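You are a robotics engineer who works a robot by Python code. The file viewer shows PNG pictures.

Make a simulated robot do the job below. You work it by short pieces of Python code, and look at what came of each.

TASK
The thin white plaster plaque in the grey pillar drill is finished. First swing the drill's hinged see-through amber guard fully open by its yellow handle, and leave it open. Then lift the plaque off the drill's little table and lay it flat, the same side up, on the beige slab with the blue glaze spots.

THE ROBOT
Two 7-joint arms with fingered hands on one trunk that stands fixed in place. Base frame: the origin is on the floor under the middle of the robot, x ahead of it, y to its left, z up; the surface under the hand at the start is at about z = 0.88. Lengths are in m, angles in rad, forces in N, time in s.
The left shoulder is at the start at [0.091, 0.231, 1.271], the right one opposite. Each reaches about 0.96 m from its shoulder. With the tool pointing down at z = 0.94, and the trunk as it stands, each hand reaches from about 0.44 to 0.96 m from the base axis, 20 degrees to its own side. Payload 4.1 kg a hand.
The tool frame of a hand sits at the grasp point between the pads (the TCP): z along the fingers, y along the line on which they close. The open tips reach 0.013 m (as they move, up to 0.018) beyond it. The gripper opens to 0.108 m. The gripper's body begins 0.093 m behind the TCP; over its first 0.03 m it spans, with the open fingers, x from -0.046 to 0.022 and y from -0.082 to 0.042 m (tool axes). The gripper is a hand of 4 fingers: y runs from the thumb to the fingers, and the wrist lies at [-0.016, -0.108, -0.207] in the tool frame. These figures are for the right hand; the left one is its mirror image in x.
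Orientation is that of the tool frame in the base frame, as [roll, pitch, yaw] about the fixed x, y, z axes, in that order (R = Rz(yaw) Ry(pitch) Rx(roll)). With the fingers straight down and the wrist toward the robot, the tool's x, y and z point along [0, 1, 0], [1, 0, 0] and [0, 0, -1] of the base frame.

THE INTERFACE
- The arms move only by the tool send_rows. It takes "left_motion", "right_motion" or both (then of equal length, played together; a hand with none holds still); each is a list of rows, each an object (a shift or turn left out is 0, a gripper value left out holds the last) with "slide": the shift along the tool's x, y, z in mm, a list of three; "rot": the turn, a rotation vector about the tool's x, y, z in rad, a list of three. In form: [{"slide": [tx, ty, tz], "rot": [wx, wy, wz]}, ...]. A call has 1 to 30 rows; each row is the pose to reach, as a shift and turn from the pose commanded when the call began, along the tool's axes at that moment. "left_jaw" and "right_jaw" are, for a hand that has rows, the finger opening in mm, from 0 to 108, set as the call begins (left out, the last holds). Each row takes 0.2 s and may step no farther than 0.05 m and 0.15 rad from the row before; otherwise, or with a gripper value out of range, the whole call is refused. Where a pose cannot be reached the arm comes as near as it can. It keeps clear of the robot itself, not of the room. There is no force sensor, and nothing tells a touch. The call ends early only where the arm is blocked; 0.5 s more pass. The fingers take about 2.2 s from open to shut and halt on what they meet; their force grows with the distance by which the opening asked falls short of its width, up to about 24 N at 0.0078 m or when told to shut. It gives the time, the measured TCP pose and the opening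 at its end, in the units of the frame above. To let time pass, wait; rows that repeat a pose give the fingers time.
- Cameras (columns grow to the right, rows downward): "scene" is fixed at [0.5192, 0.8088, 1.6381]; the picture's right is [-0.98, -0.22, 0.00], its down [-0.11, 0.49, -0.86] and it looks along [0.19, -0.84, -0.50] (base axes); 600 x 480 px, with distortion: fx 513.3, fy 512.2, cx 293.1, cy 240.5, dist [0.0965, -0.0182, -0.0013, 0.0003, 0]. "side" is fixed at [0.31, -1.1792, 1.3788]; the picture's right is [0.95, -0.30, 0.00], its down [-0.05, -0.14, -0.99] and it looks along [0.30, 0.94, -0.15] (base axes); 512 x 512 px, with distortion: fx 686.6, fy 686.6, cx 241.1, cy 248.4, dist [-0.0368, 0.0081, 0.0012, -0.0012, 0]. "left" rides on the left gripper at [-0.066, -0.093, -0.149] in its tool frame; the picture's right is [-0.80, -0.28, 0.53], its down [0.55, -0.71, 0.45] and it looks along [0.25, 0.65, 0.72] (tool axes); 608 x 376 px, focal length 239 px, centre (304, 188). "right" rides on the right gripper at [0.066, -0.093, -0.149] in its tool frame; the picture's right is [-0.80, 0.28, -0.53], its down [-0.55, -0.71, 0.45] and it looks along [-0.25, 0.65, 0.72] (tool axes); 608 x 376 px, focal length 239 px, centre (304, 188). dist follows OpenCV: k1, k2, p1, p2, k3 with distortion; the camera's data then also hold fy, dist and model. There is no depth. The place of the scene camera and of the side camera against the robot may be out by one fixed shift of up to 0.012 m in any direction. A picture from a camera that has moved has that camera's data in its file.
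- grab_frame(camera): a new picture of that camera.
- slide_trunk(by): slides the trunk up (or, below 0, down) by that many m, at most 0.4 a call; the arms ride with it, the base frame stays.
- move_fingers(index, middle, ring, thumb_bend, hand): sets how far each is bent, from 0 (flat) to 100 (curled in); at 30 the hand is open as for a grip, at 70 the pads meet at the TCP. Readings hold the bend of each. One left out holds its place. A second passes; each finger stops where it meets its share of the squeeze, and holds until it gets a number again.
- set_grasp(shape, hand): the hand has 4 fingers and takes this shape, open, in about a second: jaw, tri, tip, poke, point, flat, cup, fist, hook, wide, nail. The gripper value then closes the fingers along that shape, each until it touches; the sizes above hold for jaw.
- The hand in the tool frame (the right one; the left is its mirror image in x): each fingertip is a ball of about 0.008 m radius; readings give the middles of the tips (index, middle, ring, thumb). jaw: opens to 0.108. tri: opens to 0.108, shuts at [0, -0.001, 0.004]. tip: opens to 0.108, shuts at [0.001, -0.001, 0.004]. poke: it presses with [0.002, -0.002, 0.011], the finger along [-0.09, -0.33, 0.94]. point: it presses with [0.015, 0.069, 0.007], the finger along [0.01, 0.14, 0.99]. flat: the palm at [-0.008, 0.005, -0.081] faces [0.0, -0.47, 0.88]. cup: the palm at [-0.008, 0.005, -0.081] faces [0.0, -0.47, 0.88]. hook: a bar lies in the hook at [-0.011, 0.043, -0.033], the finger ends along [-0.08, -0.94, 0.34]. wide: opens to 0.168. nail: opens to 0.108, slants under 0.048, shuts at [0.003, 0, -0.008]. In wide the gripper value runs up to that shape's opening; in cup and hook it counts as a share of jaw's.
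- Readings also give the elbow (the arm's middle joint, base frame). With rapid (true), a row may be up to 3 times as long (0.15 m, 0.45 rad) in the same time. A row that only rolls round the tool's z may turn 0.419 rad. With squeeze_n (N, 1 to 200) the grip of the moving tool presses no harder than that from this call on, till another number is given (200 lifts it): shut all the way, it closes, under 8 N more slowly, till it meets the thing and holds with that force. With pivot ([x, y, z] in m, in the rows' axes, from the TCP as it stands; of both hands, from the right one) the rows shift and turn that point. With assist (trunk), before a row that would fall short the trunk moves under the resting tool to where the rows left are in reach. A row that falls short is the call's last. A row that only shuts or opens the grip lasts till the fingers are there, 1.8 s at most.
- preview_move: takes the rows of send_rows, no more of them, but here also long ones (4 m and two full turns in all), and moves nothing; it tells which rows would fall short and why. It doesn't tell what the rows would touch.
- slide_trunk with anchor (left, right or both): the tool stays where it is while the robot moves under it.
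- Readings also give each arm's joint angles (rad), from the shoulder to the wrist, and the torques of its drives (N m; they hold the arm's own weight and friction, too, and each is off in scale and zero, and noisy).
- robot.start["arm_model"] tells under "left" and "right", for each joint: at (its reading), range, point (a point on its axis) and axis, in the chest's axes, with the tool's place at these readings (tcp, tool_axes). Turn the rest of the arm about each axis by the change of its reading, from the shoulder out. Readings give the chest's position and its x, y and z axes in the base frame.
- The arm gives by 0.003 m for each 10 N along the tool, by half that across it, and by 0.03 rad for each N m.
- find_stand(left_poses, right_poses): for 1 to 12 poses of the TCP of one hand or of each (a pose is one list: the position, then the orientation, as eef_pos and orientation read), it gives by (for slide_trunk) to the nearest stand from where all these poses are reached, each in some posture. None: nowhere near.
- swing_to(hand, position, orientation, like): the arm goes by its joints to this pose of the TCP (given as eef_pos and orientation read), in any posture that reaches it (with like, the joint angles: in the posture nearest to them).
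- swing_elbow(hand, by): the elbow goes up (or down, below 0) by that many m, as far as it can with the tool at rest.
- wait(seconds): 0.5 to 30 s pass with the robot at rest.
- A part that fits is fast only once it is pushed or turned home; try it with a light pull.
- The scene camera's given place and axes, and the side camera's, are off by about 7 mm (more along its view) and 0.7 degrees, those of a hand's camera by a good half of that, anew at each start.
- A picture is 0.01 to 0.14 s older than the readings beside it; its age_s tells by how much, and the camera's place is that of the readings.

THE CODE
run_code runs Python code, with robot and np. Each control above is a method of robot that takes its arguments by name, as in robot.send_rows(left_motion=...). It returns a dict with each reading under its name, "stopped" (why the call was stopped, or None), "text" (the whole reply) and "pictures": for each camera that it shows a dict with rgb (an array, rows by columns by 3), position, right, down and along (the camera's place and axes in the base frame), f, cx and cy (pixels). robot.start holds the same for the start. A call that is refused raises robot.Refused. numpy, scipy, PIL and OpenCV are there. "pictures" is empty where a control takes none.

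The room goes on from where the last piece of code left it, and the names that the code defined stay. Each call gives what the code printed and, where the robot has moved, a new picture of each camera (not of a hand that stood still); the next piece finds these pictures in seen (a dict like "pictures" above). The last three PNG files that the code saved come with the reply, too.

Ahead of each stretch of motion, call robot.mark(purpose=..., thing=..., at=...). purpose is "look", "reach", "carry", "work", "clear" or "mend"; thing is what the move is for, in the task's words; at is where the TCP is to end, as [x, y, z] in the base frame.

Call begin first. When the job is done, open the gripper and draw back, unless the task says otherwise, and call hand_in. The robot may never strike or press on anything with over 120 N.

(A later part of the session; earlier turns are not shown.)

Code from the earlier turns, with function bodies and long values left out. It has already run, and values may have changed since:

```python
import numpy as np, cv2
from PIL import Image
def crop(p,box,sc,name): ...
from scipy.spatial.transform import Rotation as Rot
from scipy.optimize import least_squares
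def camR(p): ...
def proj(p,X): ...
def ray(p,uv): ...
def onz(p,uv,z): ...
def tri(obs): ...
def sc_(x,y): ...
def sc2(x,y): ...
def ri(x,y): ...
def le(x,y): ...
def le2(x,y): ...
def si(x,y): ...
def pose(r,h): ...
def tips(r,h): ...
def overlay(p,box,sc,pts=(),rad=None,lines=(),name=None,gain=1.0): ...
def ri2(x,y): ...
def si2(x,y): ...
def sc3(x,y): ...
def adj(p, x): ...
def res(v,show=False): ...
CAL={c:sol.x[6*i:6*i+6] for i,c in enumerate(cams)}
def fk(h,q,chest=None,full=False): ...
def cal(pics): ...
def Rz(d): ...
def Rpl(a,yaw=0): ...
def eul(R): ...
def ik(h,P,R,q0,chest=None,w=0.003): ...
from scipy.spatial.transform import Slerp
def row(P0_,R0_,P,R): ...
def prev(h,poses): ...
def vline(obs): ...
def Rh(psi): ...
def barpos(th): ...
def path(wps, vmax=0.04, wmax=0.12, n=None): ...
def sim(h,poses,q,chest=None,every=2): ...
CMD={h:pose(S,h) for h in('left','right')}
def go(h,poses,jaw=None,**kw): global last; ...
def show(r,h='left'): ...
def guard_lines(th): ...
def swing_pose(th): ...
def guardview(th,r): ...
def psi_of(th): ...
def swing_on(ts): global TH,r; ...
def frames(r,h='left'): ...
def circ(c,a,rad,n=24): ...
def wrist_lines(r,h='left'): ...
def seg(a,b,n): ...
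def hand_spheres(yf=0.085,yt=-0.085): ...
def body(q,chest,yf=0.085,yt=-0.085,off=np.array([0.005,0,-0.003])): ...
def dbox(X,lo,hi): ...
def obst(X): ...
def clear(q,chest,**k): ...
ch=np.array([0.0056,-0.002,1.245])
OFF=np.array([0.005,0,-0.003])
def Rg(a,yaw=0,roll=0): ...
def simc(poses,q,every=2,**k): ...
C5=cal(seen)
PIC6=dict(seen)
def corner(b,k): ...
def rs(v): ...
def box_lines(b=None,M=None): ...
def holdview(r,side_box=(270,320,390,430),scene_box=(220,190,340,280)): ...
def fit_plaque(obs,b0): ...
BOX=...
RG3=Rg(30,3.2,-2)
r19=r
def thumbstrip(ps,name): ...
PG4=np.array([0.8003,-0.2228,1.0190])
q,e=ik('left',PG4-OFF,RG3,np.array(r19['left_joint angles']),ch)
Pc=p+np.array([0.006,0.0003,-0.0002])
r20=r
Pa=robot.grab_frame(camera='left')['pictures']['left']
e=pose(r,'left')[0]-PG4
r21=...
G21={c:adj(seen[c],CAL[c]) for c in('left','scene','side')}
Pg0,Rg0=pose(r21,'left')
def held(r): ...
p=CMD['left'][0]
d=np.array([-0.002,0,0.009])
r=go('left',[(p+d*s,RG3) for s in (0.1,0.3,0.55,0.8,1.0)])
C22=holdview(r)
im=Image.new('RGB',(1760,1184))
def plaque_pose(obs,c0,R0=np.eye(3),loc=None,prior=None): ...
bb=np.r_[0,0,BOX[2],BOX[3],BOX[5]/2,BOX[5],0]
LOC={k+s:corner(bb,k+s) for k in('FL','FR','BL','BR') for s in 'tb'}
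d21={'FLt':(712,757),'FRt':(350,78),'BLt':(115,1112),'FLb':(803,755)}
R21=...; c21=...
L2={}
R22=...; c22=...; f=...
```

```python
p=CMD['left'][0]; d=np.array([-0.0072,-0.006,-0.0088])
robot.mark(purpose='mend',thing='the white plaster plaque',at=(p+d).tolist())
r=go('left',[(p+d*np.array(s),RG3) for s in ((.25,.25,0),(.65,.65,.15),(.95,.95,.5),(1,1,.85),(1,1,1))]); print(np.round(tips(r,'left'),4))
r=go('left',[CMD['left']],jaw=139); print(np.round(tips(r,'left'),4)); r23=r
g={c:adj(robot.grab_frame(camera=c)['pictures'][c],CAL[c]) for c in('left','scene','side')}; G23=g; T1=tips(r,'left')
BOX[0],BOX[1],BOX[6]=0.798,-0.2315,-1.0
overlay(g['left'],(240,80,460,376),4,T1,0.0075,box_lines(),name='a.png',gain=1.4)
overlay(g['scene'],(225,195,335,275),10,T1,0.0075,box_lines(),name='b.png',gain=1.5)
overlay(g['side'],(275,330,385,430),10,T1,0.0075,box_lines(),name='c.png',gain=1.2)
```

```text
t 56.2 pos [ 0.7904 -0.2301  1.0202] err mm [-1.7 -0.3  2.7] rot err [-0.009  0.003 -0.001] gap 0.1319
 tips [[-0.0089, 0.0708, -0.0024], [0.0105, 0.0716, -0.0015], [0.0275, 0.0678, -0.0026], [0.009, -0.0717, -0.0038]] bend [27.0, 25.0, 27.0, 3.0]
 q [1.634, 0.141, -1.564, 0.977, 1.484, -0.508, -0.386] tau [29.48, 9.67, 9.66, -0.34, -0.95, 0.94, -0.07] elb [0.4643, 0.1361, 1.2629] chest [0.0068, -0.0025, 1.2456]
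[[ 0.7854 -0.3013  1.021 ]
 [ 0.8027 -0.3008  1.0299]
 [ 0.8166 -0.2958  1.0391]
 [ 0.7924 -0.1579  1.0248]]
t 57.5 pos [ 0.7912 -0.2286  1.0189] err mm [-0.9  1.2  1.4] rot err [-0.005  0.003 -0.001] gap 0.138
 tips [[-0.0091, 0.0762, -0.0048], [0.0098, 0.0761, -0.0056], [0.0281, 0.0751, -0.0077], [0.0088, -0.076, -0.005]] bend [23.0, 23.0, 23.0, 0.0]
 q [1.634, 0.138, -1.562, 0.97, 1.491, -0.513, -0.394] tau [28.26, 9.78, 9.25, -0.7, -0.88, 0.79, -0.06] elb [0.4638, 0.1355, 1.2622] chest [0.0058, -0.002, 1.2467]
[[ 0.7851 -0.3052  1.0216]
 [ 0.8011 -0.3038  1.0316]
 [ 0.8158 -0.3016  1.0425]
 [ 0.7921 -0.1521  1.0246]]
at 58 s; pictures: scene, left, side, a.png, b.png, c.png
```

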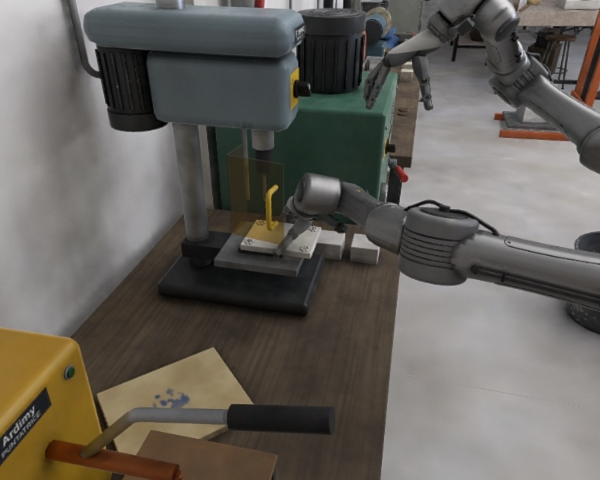

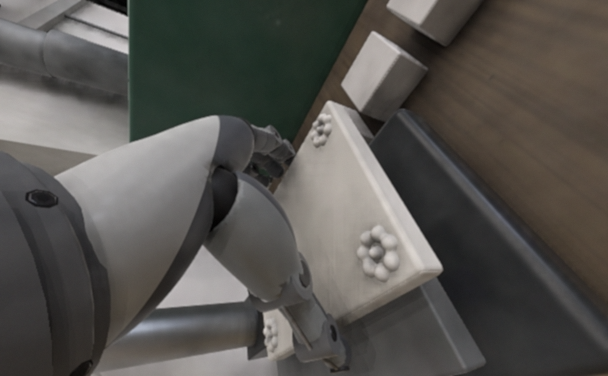

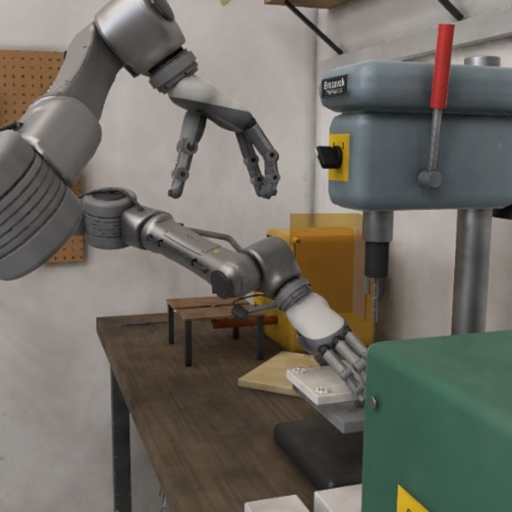

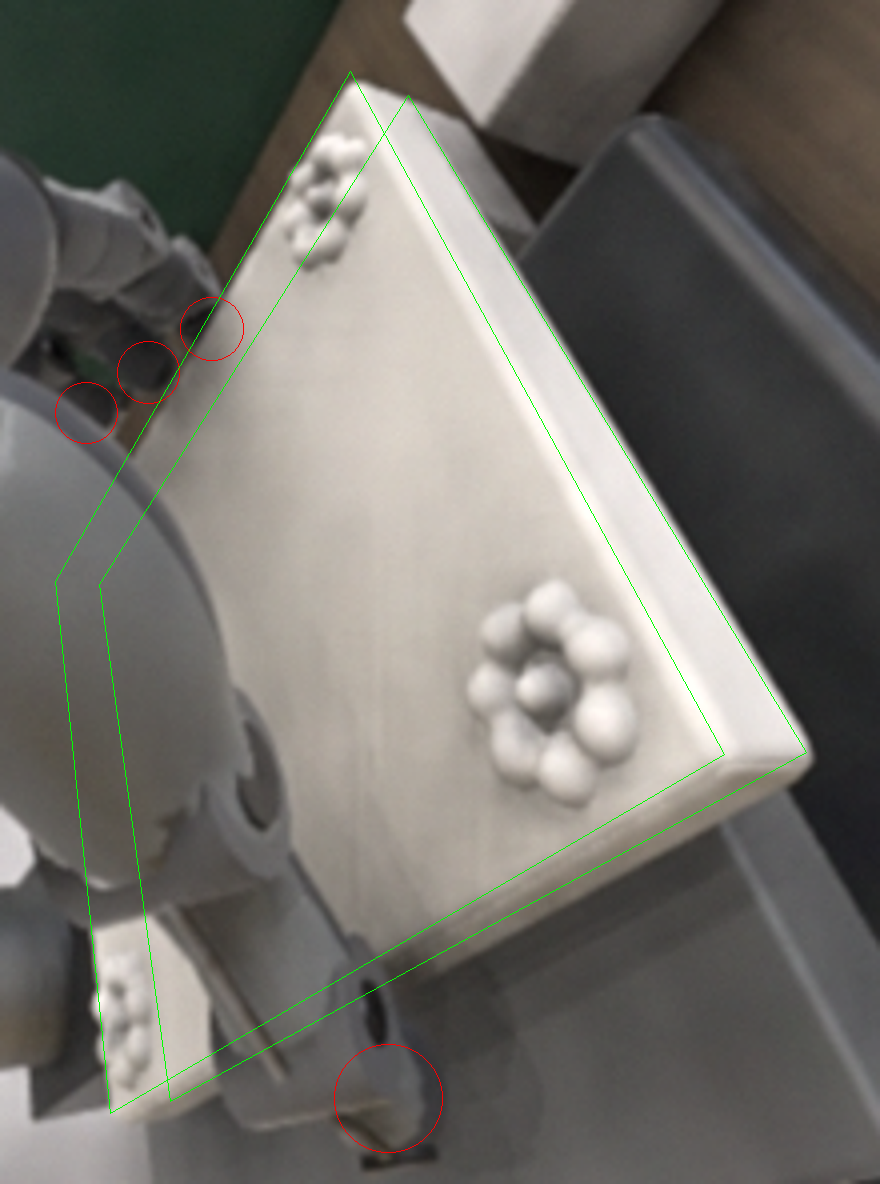

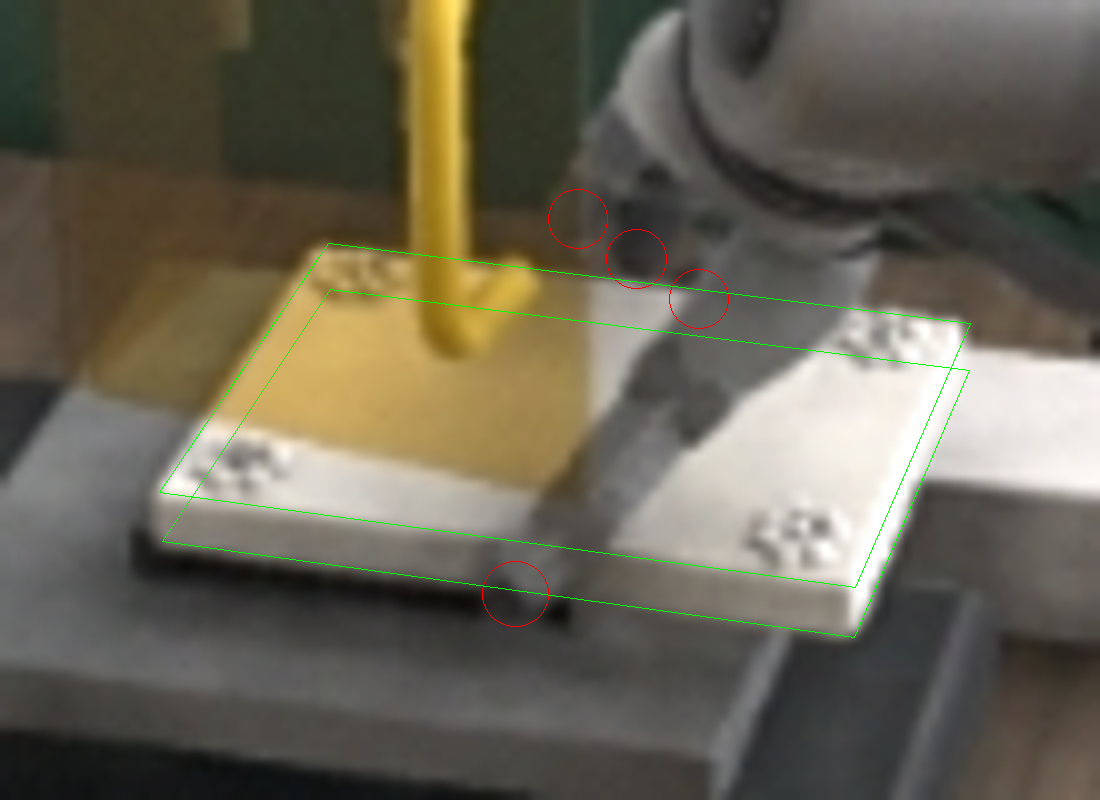

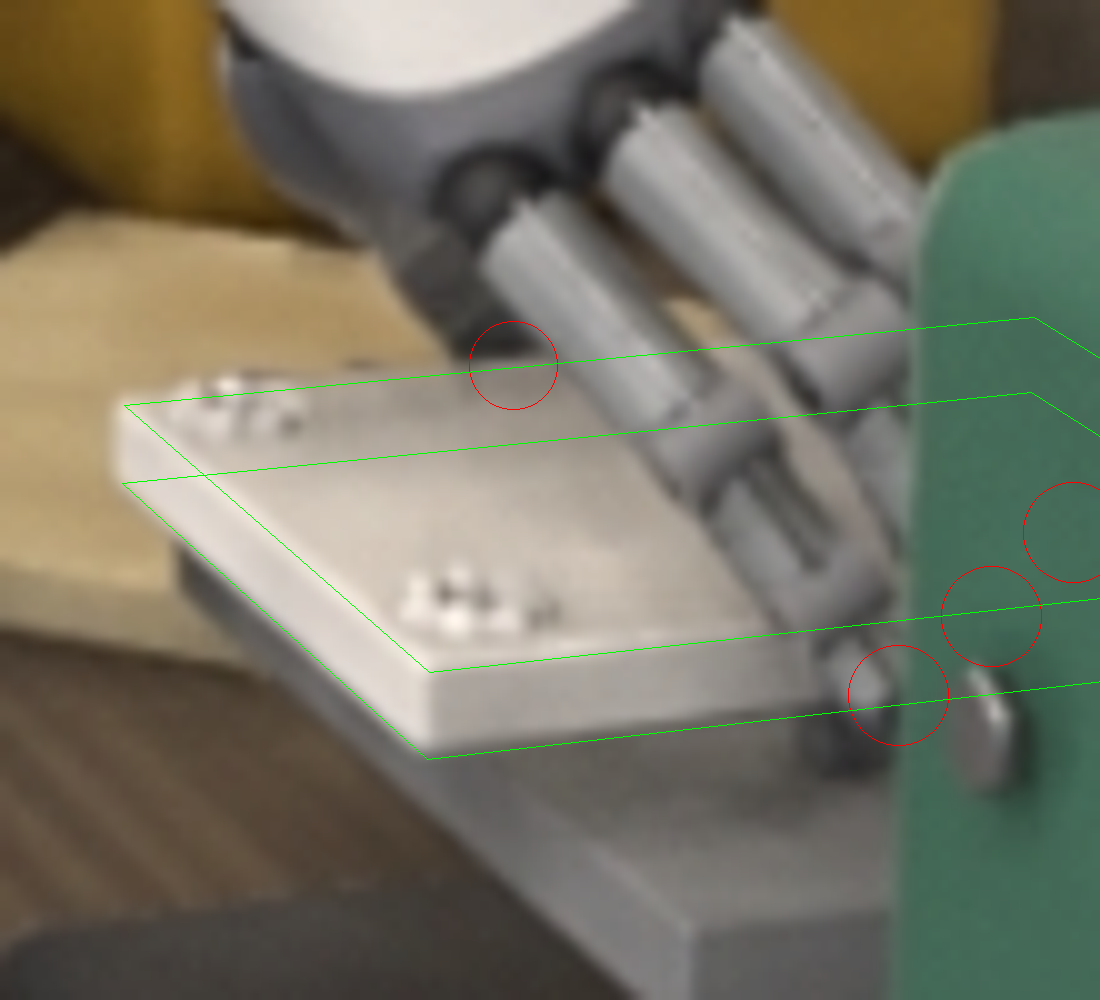

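```python
c23,R23,f=plaque_pose([(g['left'],(240,80),4,{'FLt':(718,765),'FRt':(354,82),'BLt':(120,1120),'FLb':(812,764),'rFL':(544,689),'rFR':(321,198),'rBL':(122,1020)})],np.array([0.799,-0.23,1.0227]),R21,L2,prior=lambda v:np.r_[(v[2]-1.0227)/0.0002,v[3:5]/0.001])
print(c23,Rot.from_matrix(R23).as_euler('xyz',degrees=True),np.round(f,1))
print('hand rel. plaque at the good squeeze',pose(r21,'left')[0]-c21)
TC=np.array([[-0.009,0.0713,-0.0025],[0.009,0.072,-0.002],[0.0275,0.0678,-0.0026],[0.0087,-0.071,-0.004]]); qn=np.array(r23['left_joint angles'])
for a,yaw,roll,dx in((28,3,-1.5,0.004),(28,4,-1.5,0.004),(29,3.5,-1.5,0.004),(30,3.5,-1.3,0.004),(29,3.5,-1.2,0.005)):
    R=Rg(a,yaw,roll); t=TC@R.T; P=np.array([c23[0]+dx,c23[1]+0.0015,1.018])
    q,e=ik('left',P-OFF,R,qn,ch); c=clear(q,ch,yf=0.08,yt=-0.08)
    print(a,yaw,roll,np.round(P,4),'x-c',np.round(((P+t)[:,0]-c23[0])*1000,1),'h',np.round((P+t)[:,2]*1000-1016,1),np.round(q,2),{k:c[k] for k in('guard','head','bit')})
print(clear(np.array(r20['left_joint angles']),r20['chest position'],yf=0.08,yt=-0.08))
```

```text
[ 0.79875908 -0.23052628  1.02255652] [ 5.14404607e-03 -4.37110123e-05 -9.35507708e-01] [ 0.4  0.5 -1.2 -0.9 -0.6 -0.1 -0.2  0.   0.1 -0.2 -0.6 -0.6 -0.5  0.6
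 -0.7  0.1 -0.1]
hand rel. plaque at the good squeeze [-0.00870536  0.0026239  -0.0041909 ]
28 3 -1.5 [ 0.8028 -0.229   1.018 ] x-c [-1.4 14.8 30.6  6.1] h [ 1.8  9.9 19.   7.8] [ 1.62  0.06 -1.46  0.79  1.62 -0.61 -0.62] {'guard': (12, 'w6'), 'head': (68, 'w6'), 'bit': (28, 'hand')}
28 4 -1.5 [ 0.8028 -0.229   1.018 ] x-c [-0.1 16.  31.7  4.8] h [ 1.8  9.9 19.   7.8] [ 1.62  0.06 -1.48  0.8   1.61 -0.6  -0.57] {'guard': (14, 'w6'), 'head': (66, 'w6'), 'bit': (28, 'hand')}
29 3.5 -1.5 [ 0.8028 -0.229   1.018 ] x-c [-0.7 15.3 30.9  5.3] h [ 1.7 10.  19.4  7.9] [ 1.62  0.07 -1.5   0.83  1.59 -0.58 -0.55] {'guard': (14, 'w6'), 'head': (66, 'w6'), 'bit': (30, 'hand')}
30 3.5 -1.3 [ 0.8028 -0.229   1.018 ] x-c [-0.7 15.2 30.6  5.2] h [ 1.3  9.9 19.5  8.2] [ 1.63  0.08 -1.52  0.85  1.56 -0.56 -0.51] {'guard': (17, 'w6'), 'head': (65, 'w6'), 'bit': (31, 'hand')}
29 3.5 -1.2 [ 0.8038 -0.229   1.018 ] x-c [ 0.3 16.3 31.9  6.3] h [ 1.3  9.6 19.   8.2] [ 1.62  0.07 -1.49  0.81  1.59 -0.59 -0.57] {'guard': (15, 'w6'), 'head': (65, 'w6'), 'bit': (29, 'hand')}
{'guard': (9, 'w6'), 'head': (69, 'w6'), 'bit': (30, 'hand'), 'table': (13, 'hand'), 'bench': (133, 'hand'), 'welder': (243, 'elb'), 'rhand': (116, 'fore')}
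at 58 s; pictures: none, as the robot has not moved
```

```python
RG5=Rg(29,3.5,-1.4); PG5=np.array([0.8025,-0.2293,1.0183]); Pc=PG5-np.array([-0.0012,0.0010,0.0015])
p,R=CMD['left']; sl=Slerp([0,1],Rot.from_matrix([R,RG5]))
robot.mark(purpose='mend',thing='the white plaster plaque',at=PG5.tolist())
r=go('left',[(p+(Pc-p)*s,sl(s).as_matrix()) for s in (0.3,0.75,1.0)]); print(np.round(tips(r,'left'),4)); r24=r
Pa=robot.grab_frame(camera='left')['pictures']['left']
e=pose(r,'left')[0]-PG5; print(e)
if np.abs(e[1:]).max()<0.0015:
    r=go('left',[CMD['left']],jaw=118,squeeze_n=13); print(np.round(tips(r,'left'),4))
    Pb_=robot.grab_frame(camera='left')['pictures']['left']
    r=robot.wait(seconds=0.8); show(r); print(np.round(tips(r,'left'),4)); r25=r
    Pc_=robot.grab_frame(camera='left')['pictures']['left']; P25=Pc_
    thumbstrip([G21['left'],Pa,Pb_,Pc_],'a.png')
    overlay(P25,(240,80,490,376),4,name='b.png',gain=1.4)
```

```text
t 58.6 pos [ 0.8012 -0.2292  1.0179] err mm [-2.5  1.1  1.1] rot err [0.    0.    0.002] gap 0.1397
 tips [[-0.0094, 0.0773, -0.0061], [0.0098, 0.0767, -0.0073], [0.0276, 0.0785, -0.0094], [0.0095, -0.077, -0.0052]] bend [23.0, 23.0, 21.0, 2.0]
 q [1.627, 0.082, -1.51, 0.841, 1.58, -0.567, -0.534] tau [28.8, 8.73, 7.86, -0.52, -0.79, 0.73, -0.05] elb [0.456, 0.1174, 1.2536] chest [0.0057, -0.0019, 1.2467]
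[[ 0.7949 -0.307   1.0205]
 [ 0.811  -0.3051  1.0309]
 [ 0.8256 -0.3058  1.0414]
 [ 0.8021 -0.1518  1.0252]]
[-0.0013  0.0001 -0.0004]
t 59.5 pos [ 0.8017 -0.23    1.0186] err mm [-2.   0.3  1.8] rot err [-0.002 -0.     0.002] gap 0.1317
 tips [[-0.0088, 0.0697, -0.0021], [0.0098, 0.071, -0.0013], [0.0279, 0.0681, -0.0034], [0.0096, -0.0732, -0.0038]] bend [27.0, 26.0, 27.0, 0.0]
 q [1.627, 0.082, -1.508, 0.841, 1.581, -0.567, -0.536] tau [27.63, 10.11, 6.93, -0.38, -0.83, 0.55, -0.01] elb [0.4603, 0.1176, 1.2529] chest [0.0057, -0.0022, 1.2468]
[[ 0.7974 -0.3002  1.018 ]
 [ 0.8141 -0.3002  1.0264]
 [ 0.8287 -0.2961  1.0369]
 [ 0.8036 -0.1563  1.0246]]
t 60.3 pos [ 0.8015 -0.2296  1.0191] err mm [-2.2  0.7  2.3] rot err [-0.002 -0.     0.002] gap 0.1313
 tips [[-0.0096, 0.0713, -0.0016], [0.0098, 0.071, -0.0013], [0.0283, 0.0667, -0.0019], [0.0084, -0.0719, -0.0041]] bend [26.0, 26.0, 27.0, 2.0]
 q [1.628, 0.082, -1.508, 0.841, 1.581, -0.569, -0.534] tau [27.79, 8.47, 7.58, -1.45, -0.68, 0.27, -0.04] elb [0.4603, 0.1176, 1.2529] chest [0.0053, -0.002, 1.2468]
[[ 0.7969 -0.3014  1.0178]
 [ 0.8139 -0.2998  1.0269]
 [ 0.8295 -0.2942  1.0363]
 [ 0.8023 -0.1573  1.0248]]
at 60 s; pictures: scene, left, side, a.png, b.png
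```

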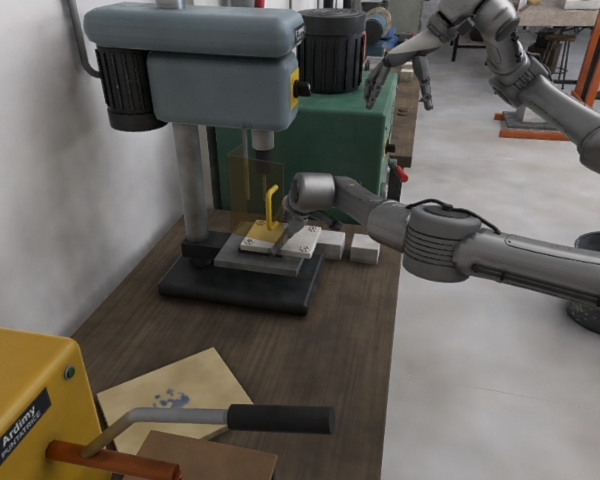

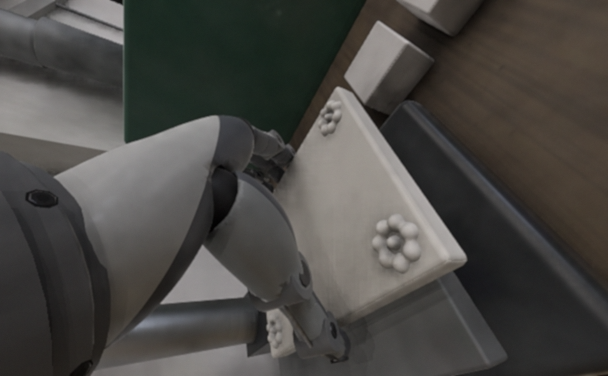

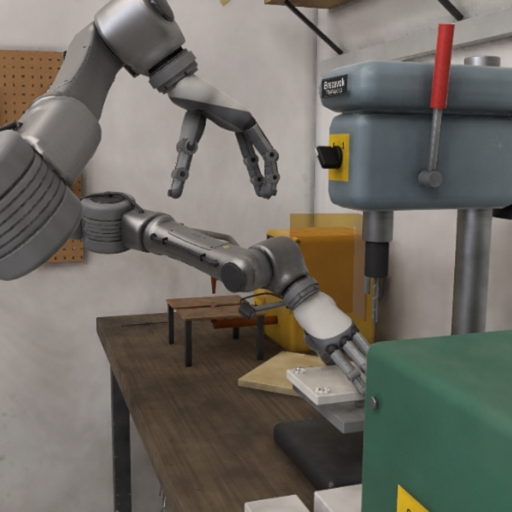

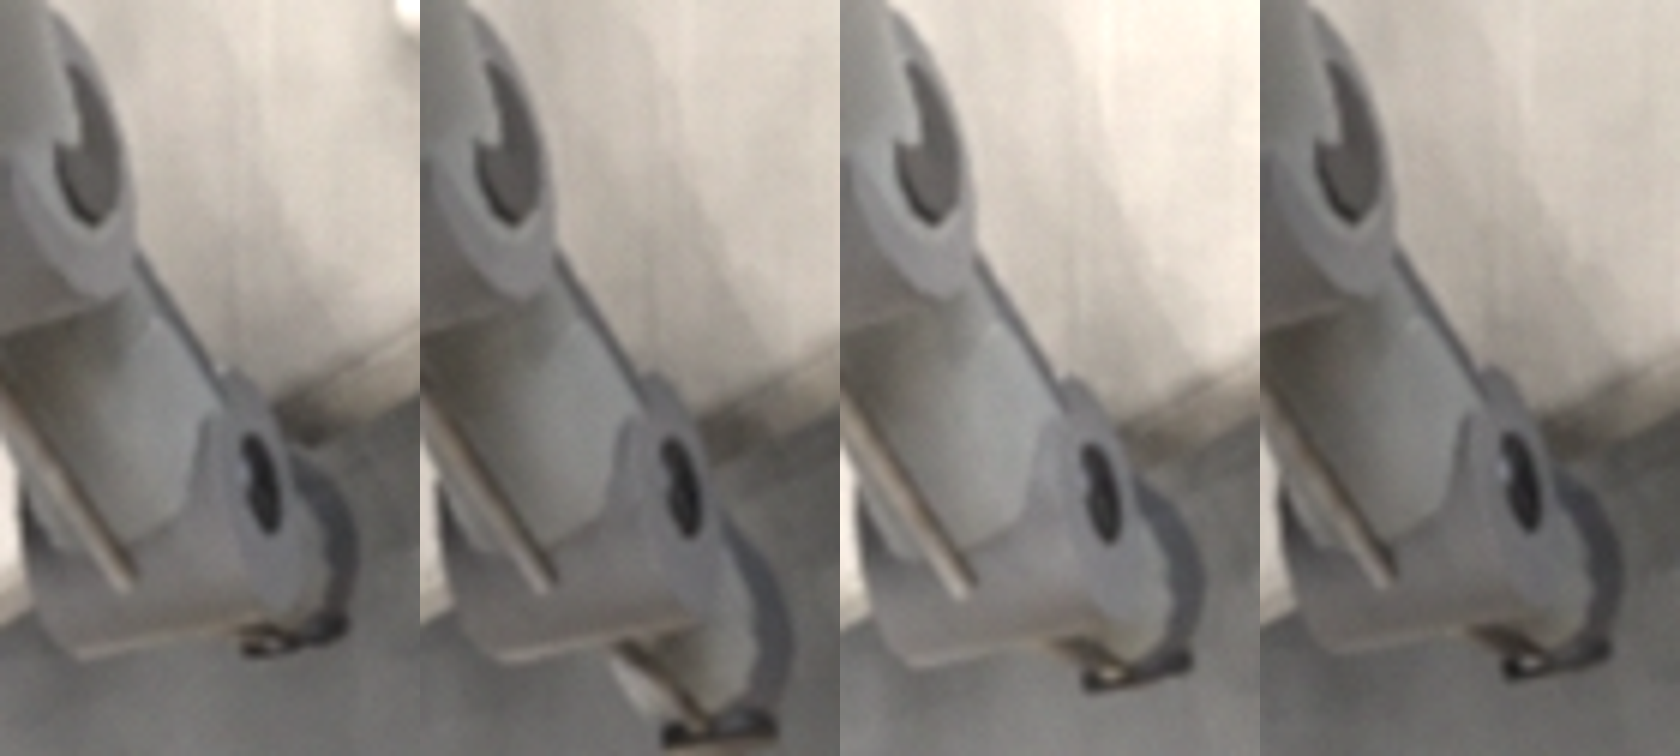

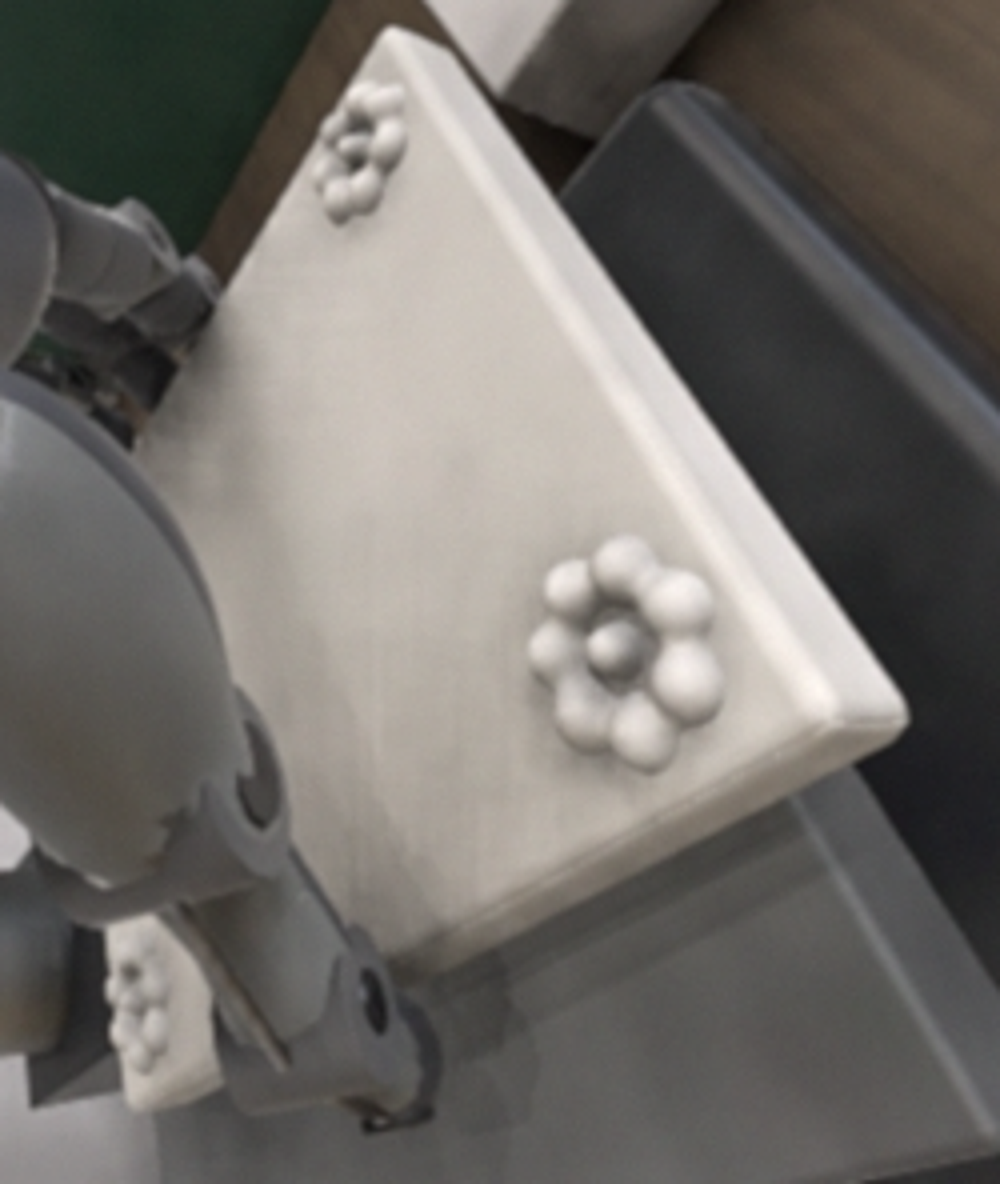

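```python
c25,R25,f=plaque_pose([(adj(P25,CAL['left']),(240,80),4,{'FLt':(822,726),'FRt':(390,28),'BLt':(136,1106),'FLb':(905,722),'rFL':(615,649),'rFR':(354,149)})],c23,R23,L2,prior=lambda v:np.r_[(v[2]-1.0227)/0.0005,v[3:5]/0.003])
print(c25,Rot.from_matrix(R25).as_euler('xyz',degrees=True),np.round(f,1))
BOX[0],BOX[1],BOX[6]=c25[0],c25[1],Rot.from_matrix(R25).as_euler('xyz',degrees=True)[2]
Pg0,Rg0=pose(r25,'left')
def held(r):
    P,R=pose(r,'left'); return lambda X: P+R@Rg0.T@(X-Pg0)
p=CMD['left'][0]; d=np.array([-0.003,0,0.011])
robot.mark(purpose='carry',thing='the white plaster plaque',at=(p+d).tolist())
r=go('left',[(p+d*s,RG5) for s in (0.1,0.3,0.55,0.8,1.0)]); r26=r
print(np.round(tips(r,'left'),4))
C26=holdview(r)
im=Image.new('RGB',(2000,1184)); im.paste(overlay(adj(P25,CAL['left']),(240,80,490,376),4,(),None,box_lines(M=held(r25)),gain=1.4),(0,0)); im.paste(overlay(C26['left'],(240,80,490,376),4,(),None,box_lines(M=held(r)),gain=1.4),(1000,0)); im.save('a.png')
```

```text
[ 0.79979597 -0.23020353  1.02231129] [ 0.03643144 -0.01799728 -0.88098191] [-0.7 -0.1 -1.2 -0.2 -0.6 -0.1  0.6  0.6  0.7 -0.3 -0.1 -0.2 -0.8  0.2
 -0.1]
t 61.8 pos [ 0.8001 -0.2293  1.0297] err mm [-0.6  1.   1.9] rot err [ 0.002 -0.003  0.002] gap 0.1268
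 tips [[-0.0105, 0.0716, -0.0014], [0.0088, 0.0713, -0.002], [0.0283, 0.0667, -0.0019], [0.0094, -0.0708, -0.0041]] bend [26.0, 25.0, 27.0, 4.0]
 q [1.642, 0.099, -1.506, 0.871, 1.569, -0.578, -0.508] tau [31.57, 10.32, 10.12, -1.22, -1.37, 1.32, -0.05] elb [0.4618, 0.1225, 1.2626] chest [0.0074, -0.0036, 1.2448]
[[ 0.7947 -0.3014  1.0274]
 [ 0.8112 -0.2999  1.0373]
 [ 0.828  -0.294   1.0466]
 [ 0.8019 -0.1581  1.0363]]
at 62 s; pictures: scene, left, side, b.png, c.png, a.png
```

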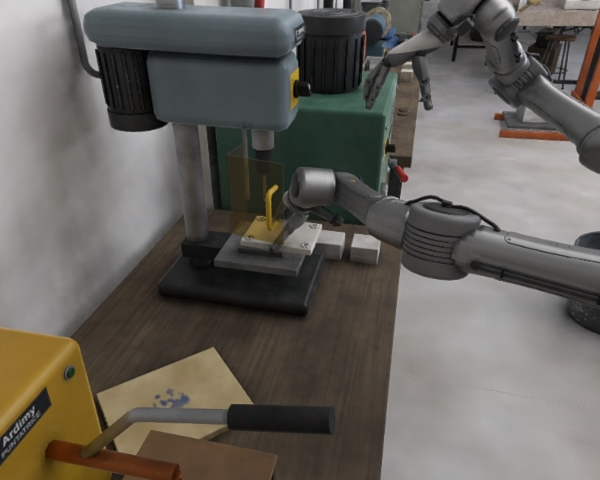

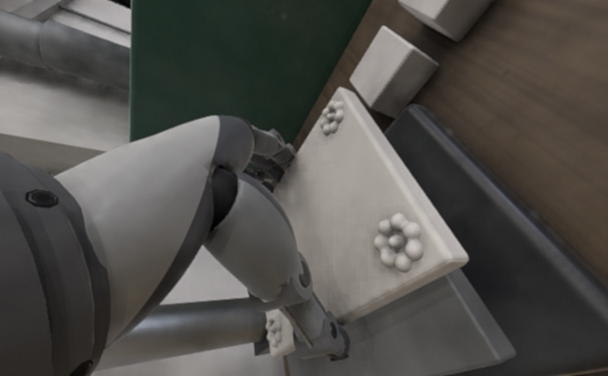

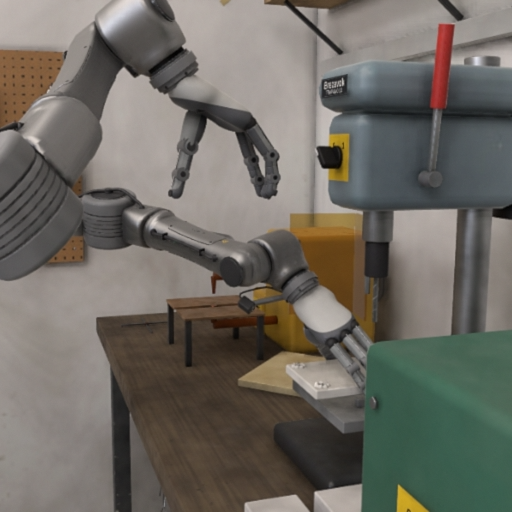

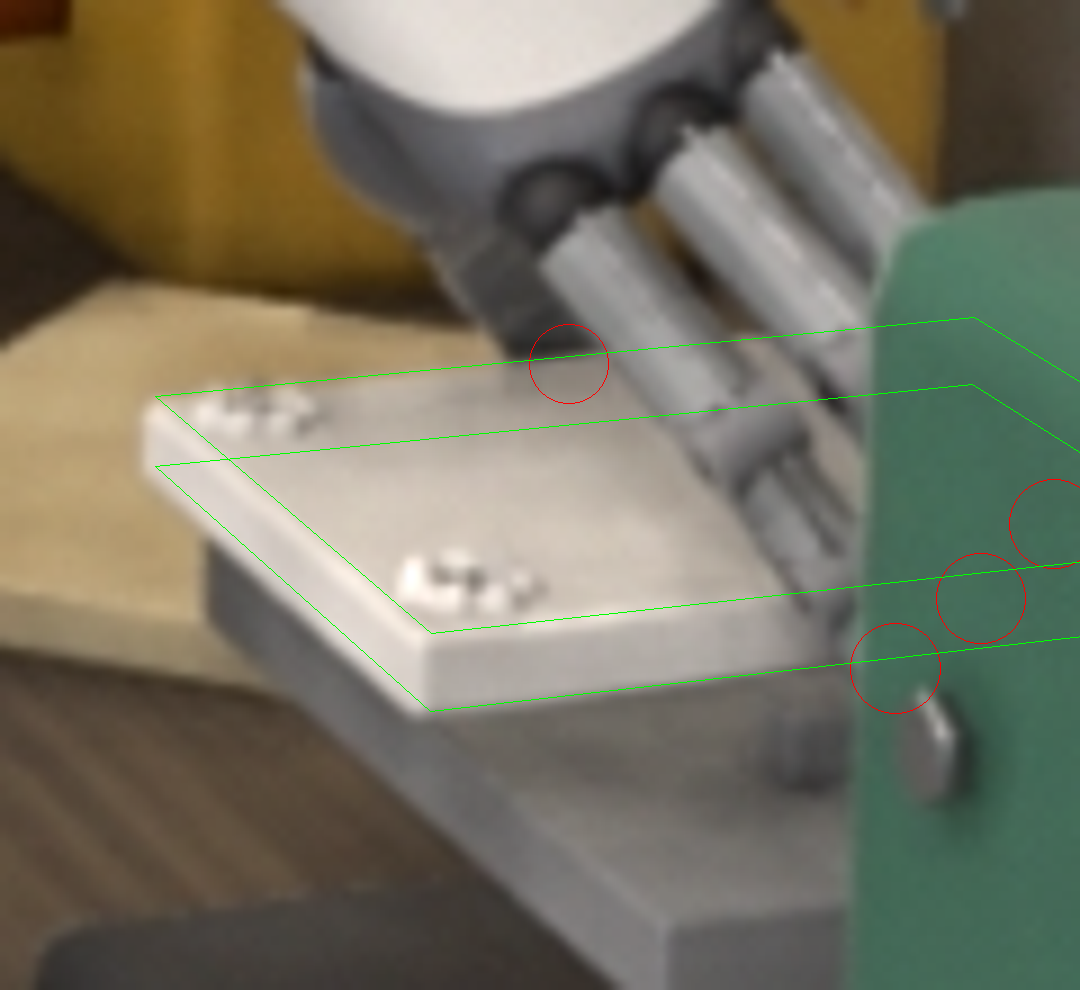

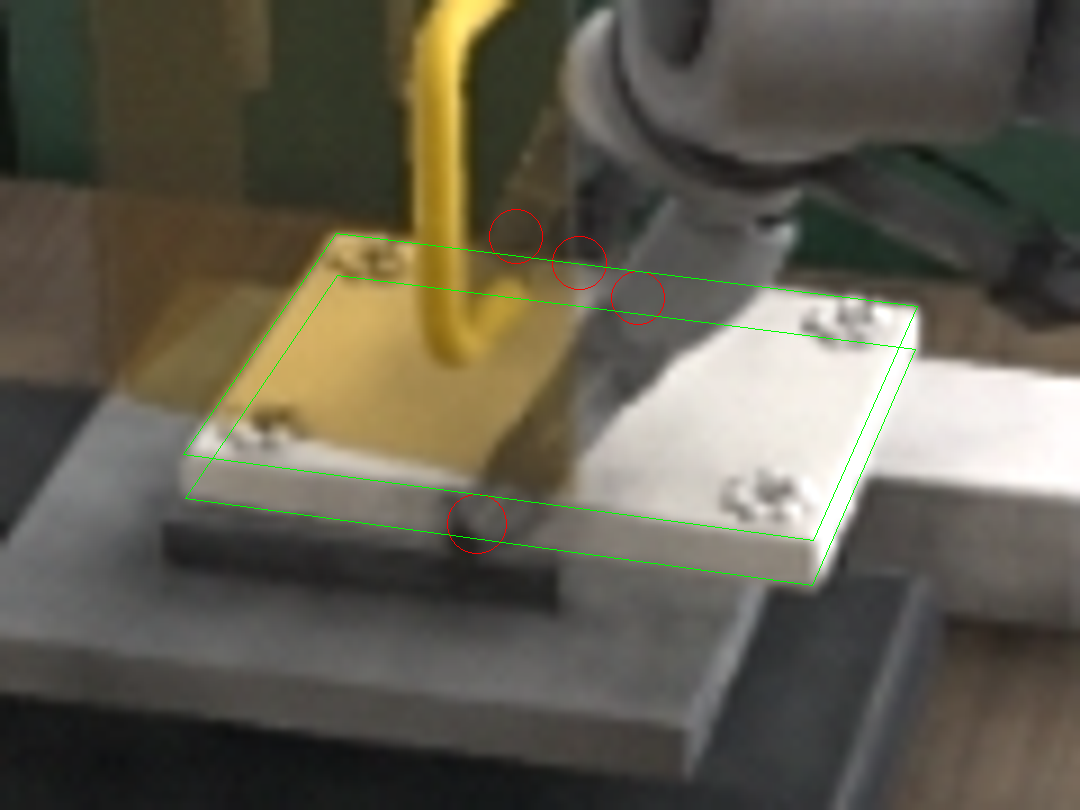

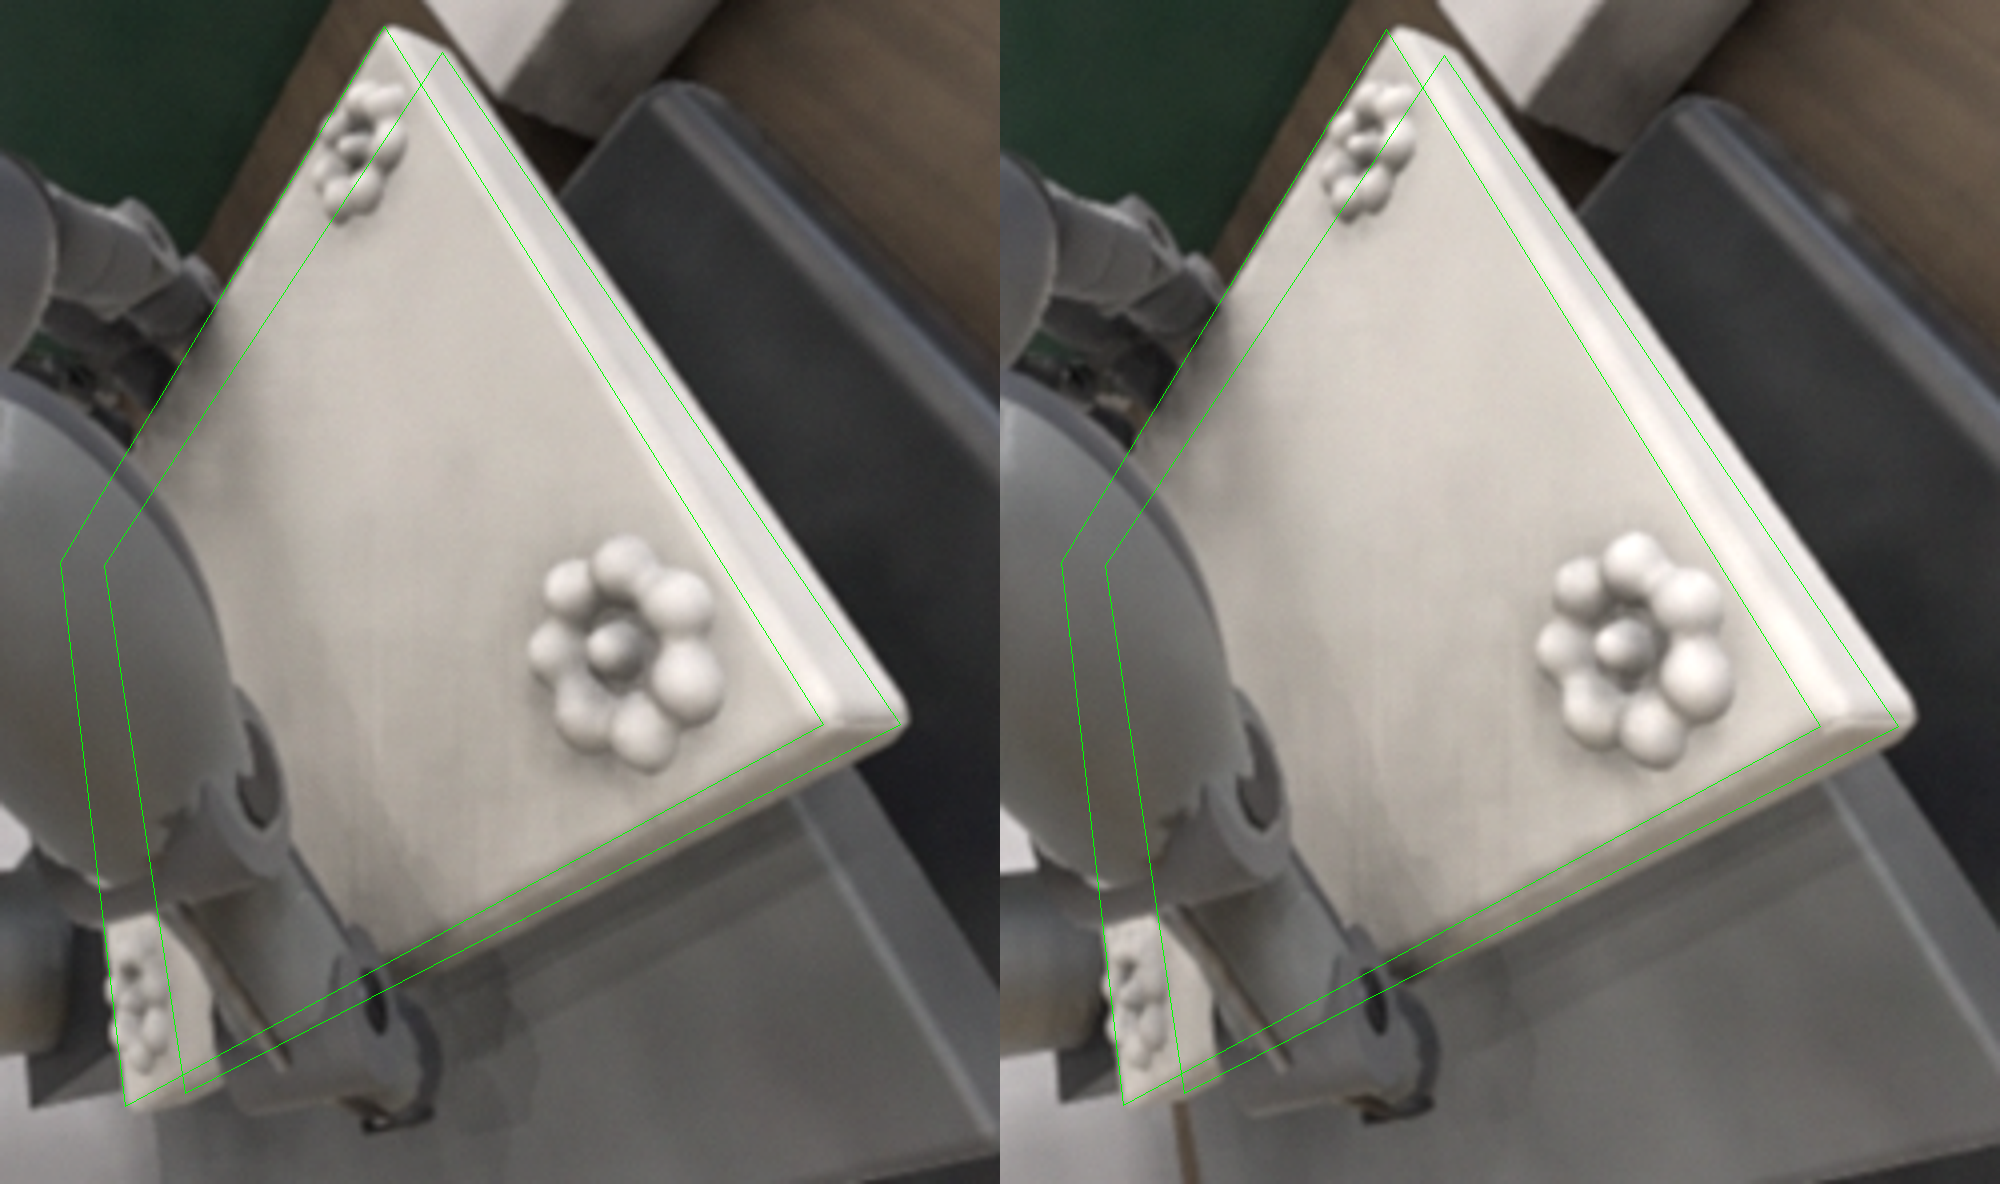

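```python
def track(p0,p1,pts,h=13):
    a=cv2.cvtColor(p0['rgb'],cv2.COLOR_RGB2GRAY).astype('float32'); b=cv2.cvtColor(p1['rgb'],cv2.COLOR_RGB2GRAY).astype('float32')
    up=lambda x:cv2.resize(x,None,fx=4,fy=4,interpolation=cv2.INTER_CUBIC)
    a,b=up(a),up(b); out=[]
    for u,v,hh in pts:
        U,V,H=int(u*4),int(v*4),int(hh*4); s=60
        t=a[V-H:V+H,U-H:U+H]; y0=max(V-H-s,0); w=b[y0:V+H+s,U-H-s:U+H+s]
        m=cv2.matchTemplate(w,t,cv2.TM_CCOEFF_NORMED); _,mx,_,l=cv2.minMaxLoc(m)
        out.append([(l[0]-s)/4,(l[1]+y0-(V-H))/4,round(mx,2)])
    return np.array(out)
MK=[(396,242,24),(333,118,11),(275,331,7)]
r=robot.wait(seconds=1.5); show(r); r27=r
P27=robot.grab_frame(camera='left')['pictures']['left']
print(track(P25,C26['left'],MK)); print(track(C26['left'],P27,MK))
c26,R26,f=plaque_pose([(C26['left'],(240,80),4,{'FLt':(832,724),'FRt':(398,28),'BLt':(132,1103),'FLb':(913,720),'rFL':(624,646),'rFR':(363,146)})],c25,R25,L2)
print(c26,Rot.from_matrix(R26).as_euler('xyz',degrees=True),np.round(f,1))
Pt,Rt=pose(r26,'left'); cT=Rt.T@(c26-Pt); RT=Rt.T@R26; print(cT)
print('tips in the plaque frame',np.round((tips(r26,'left')-c26)@R26*1000,1))
thumbstrip([P25,C26['left'],P27],'a.png')
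```

```text
t 63.3 pos [ 0.8    -0.2281  1.029 ] err mm [-0.7  2.2  1.2] rot err [ 0.    -0.001  0.002] gap 0.126
 tips [[-0.0102, 0.0699, -0.002], [0.0094, 0.0714, -0.001], [0.0267, 0.0672, -0.0025], [0.0094, -0.0708, -0.0041]] bend [27.0, 25.0, 28.0, 5.0]
 q [1.642, 0.101, -1.508, 0.874, 1.567, -0.576, -0.504] tau [32.19, 10.92, 9.83, -1.28, -1.23, 1.33, -0.1] elb [0.4618, 0.1225, 1.2626] chest [0.0074, -0.0035, 1.2448]
[[ 2.25 -0.75  0.98]
 [ 2.25 -0.25  0.97]
 [-0.75 -1.    0.9 ]]
[[-0.5   0.25  0.99]
 [-0.25  0.    0.99]
 [ 0.75  0.    0.92]]
[ 0.79757965 -0.23013497  1.0325371 ] [ 0.44704231 -0.65965171 -0.99706009] [-0.8 -0.4 -0.5 -0.1 -0.1 -0.2  0.6  0.7  0.6 -0.4  0.1  0.4]
[-0.00086677  0.00073908 -0.00371496]
tips in the plaque frame [[ -1.7 -71.4  -4.6]
 [ 14.9 -69.5   5.2]
 [ 31.7 -63.2  14.2]
 [  3.1  72.1   3.1]]
at 63 s; pictures: scene, side, a.png
```

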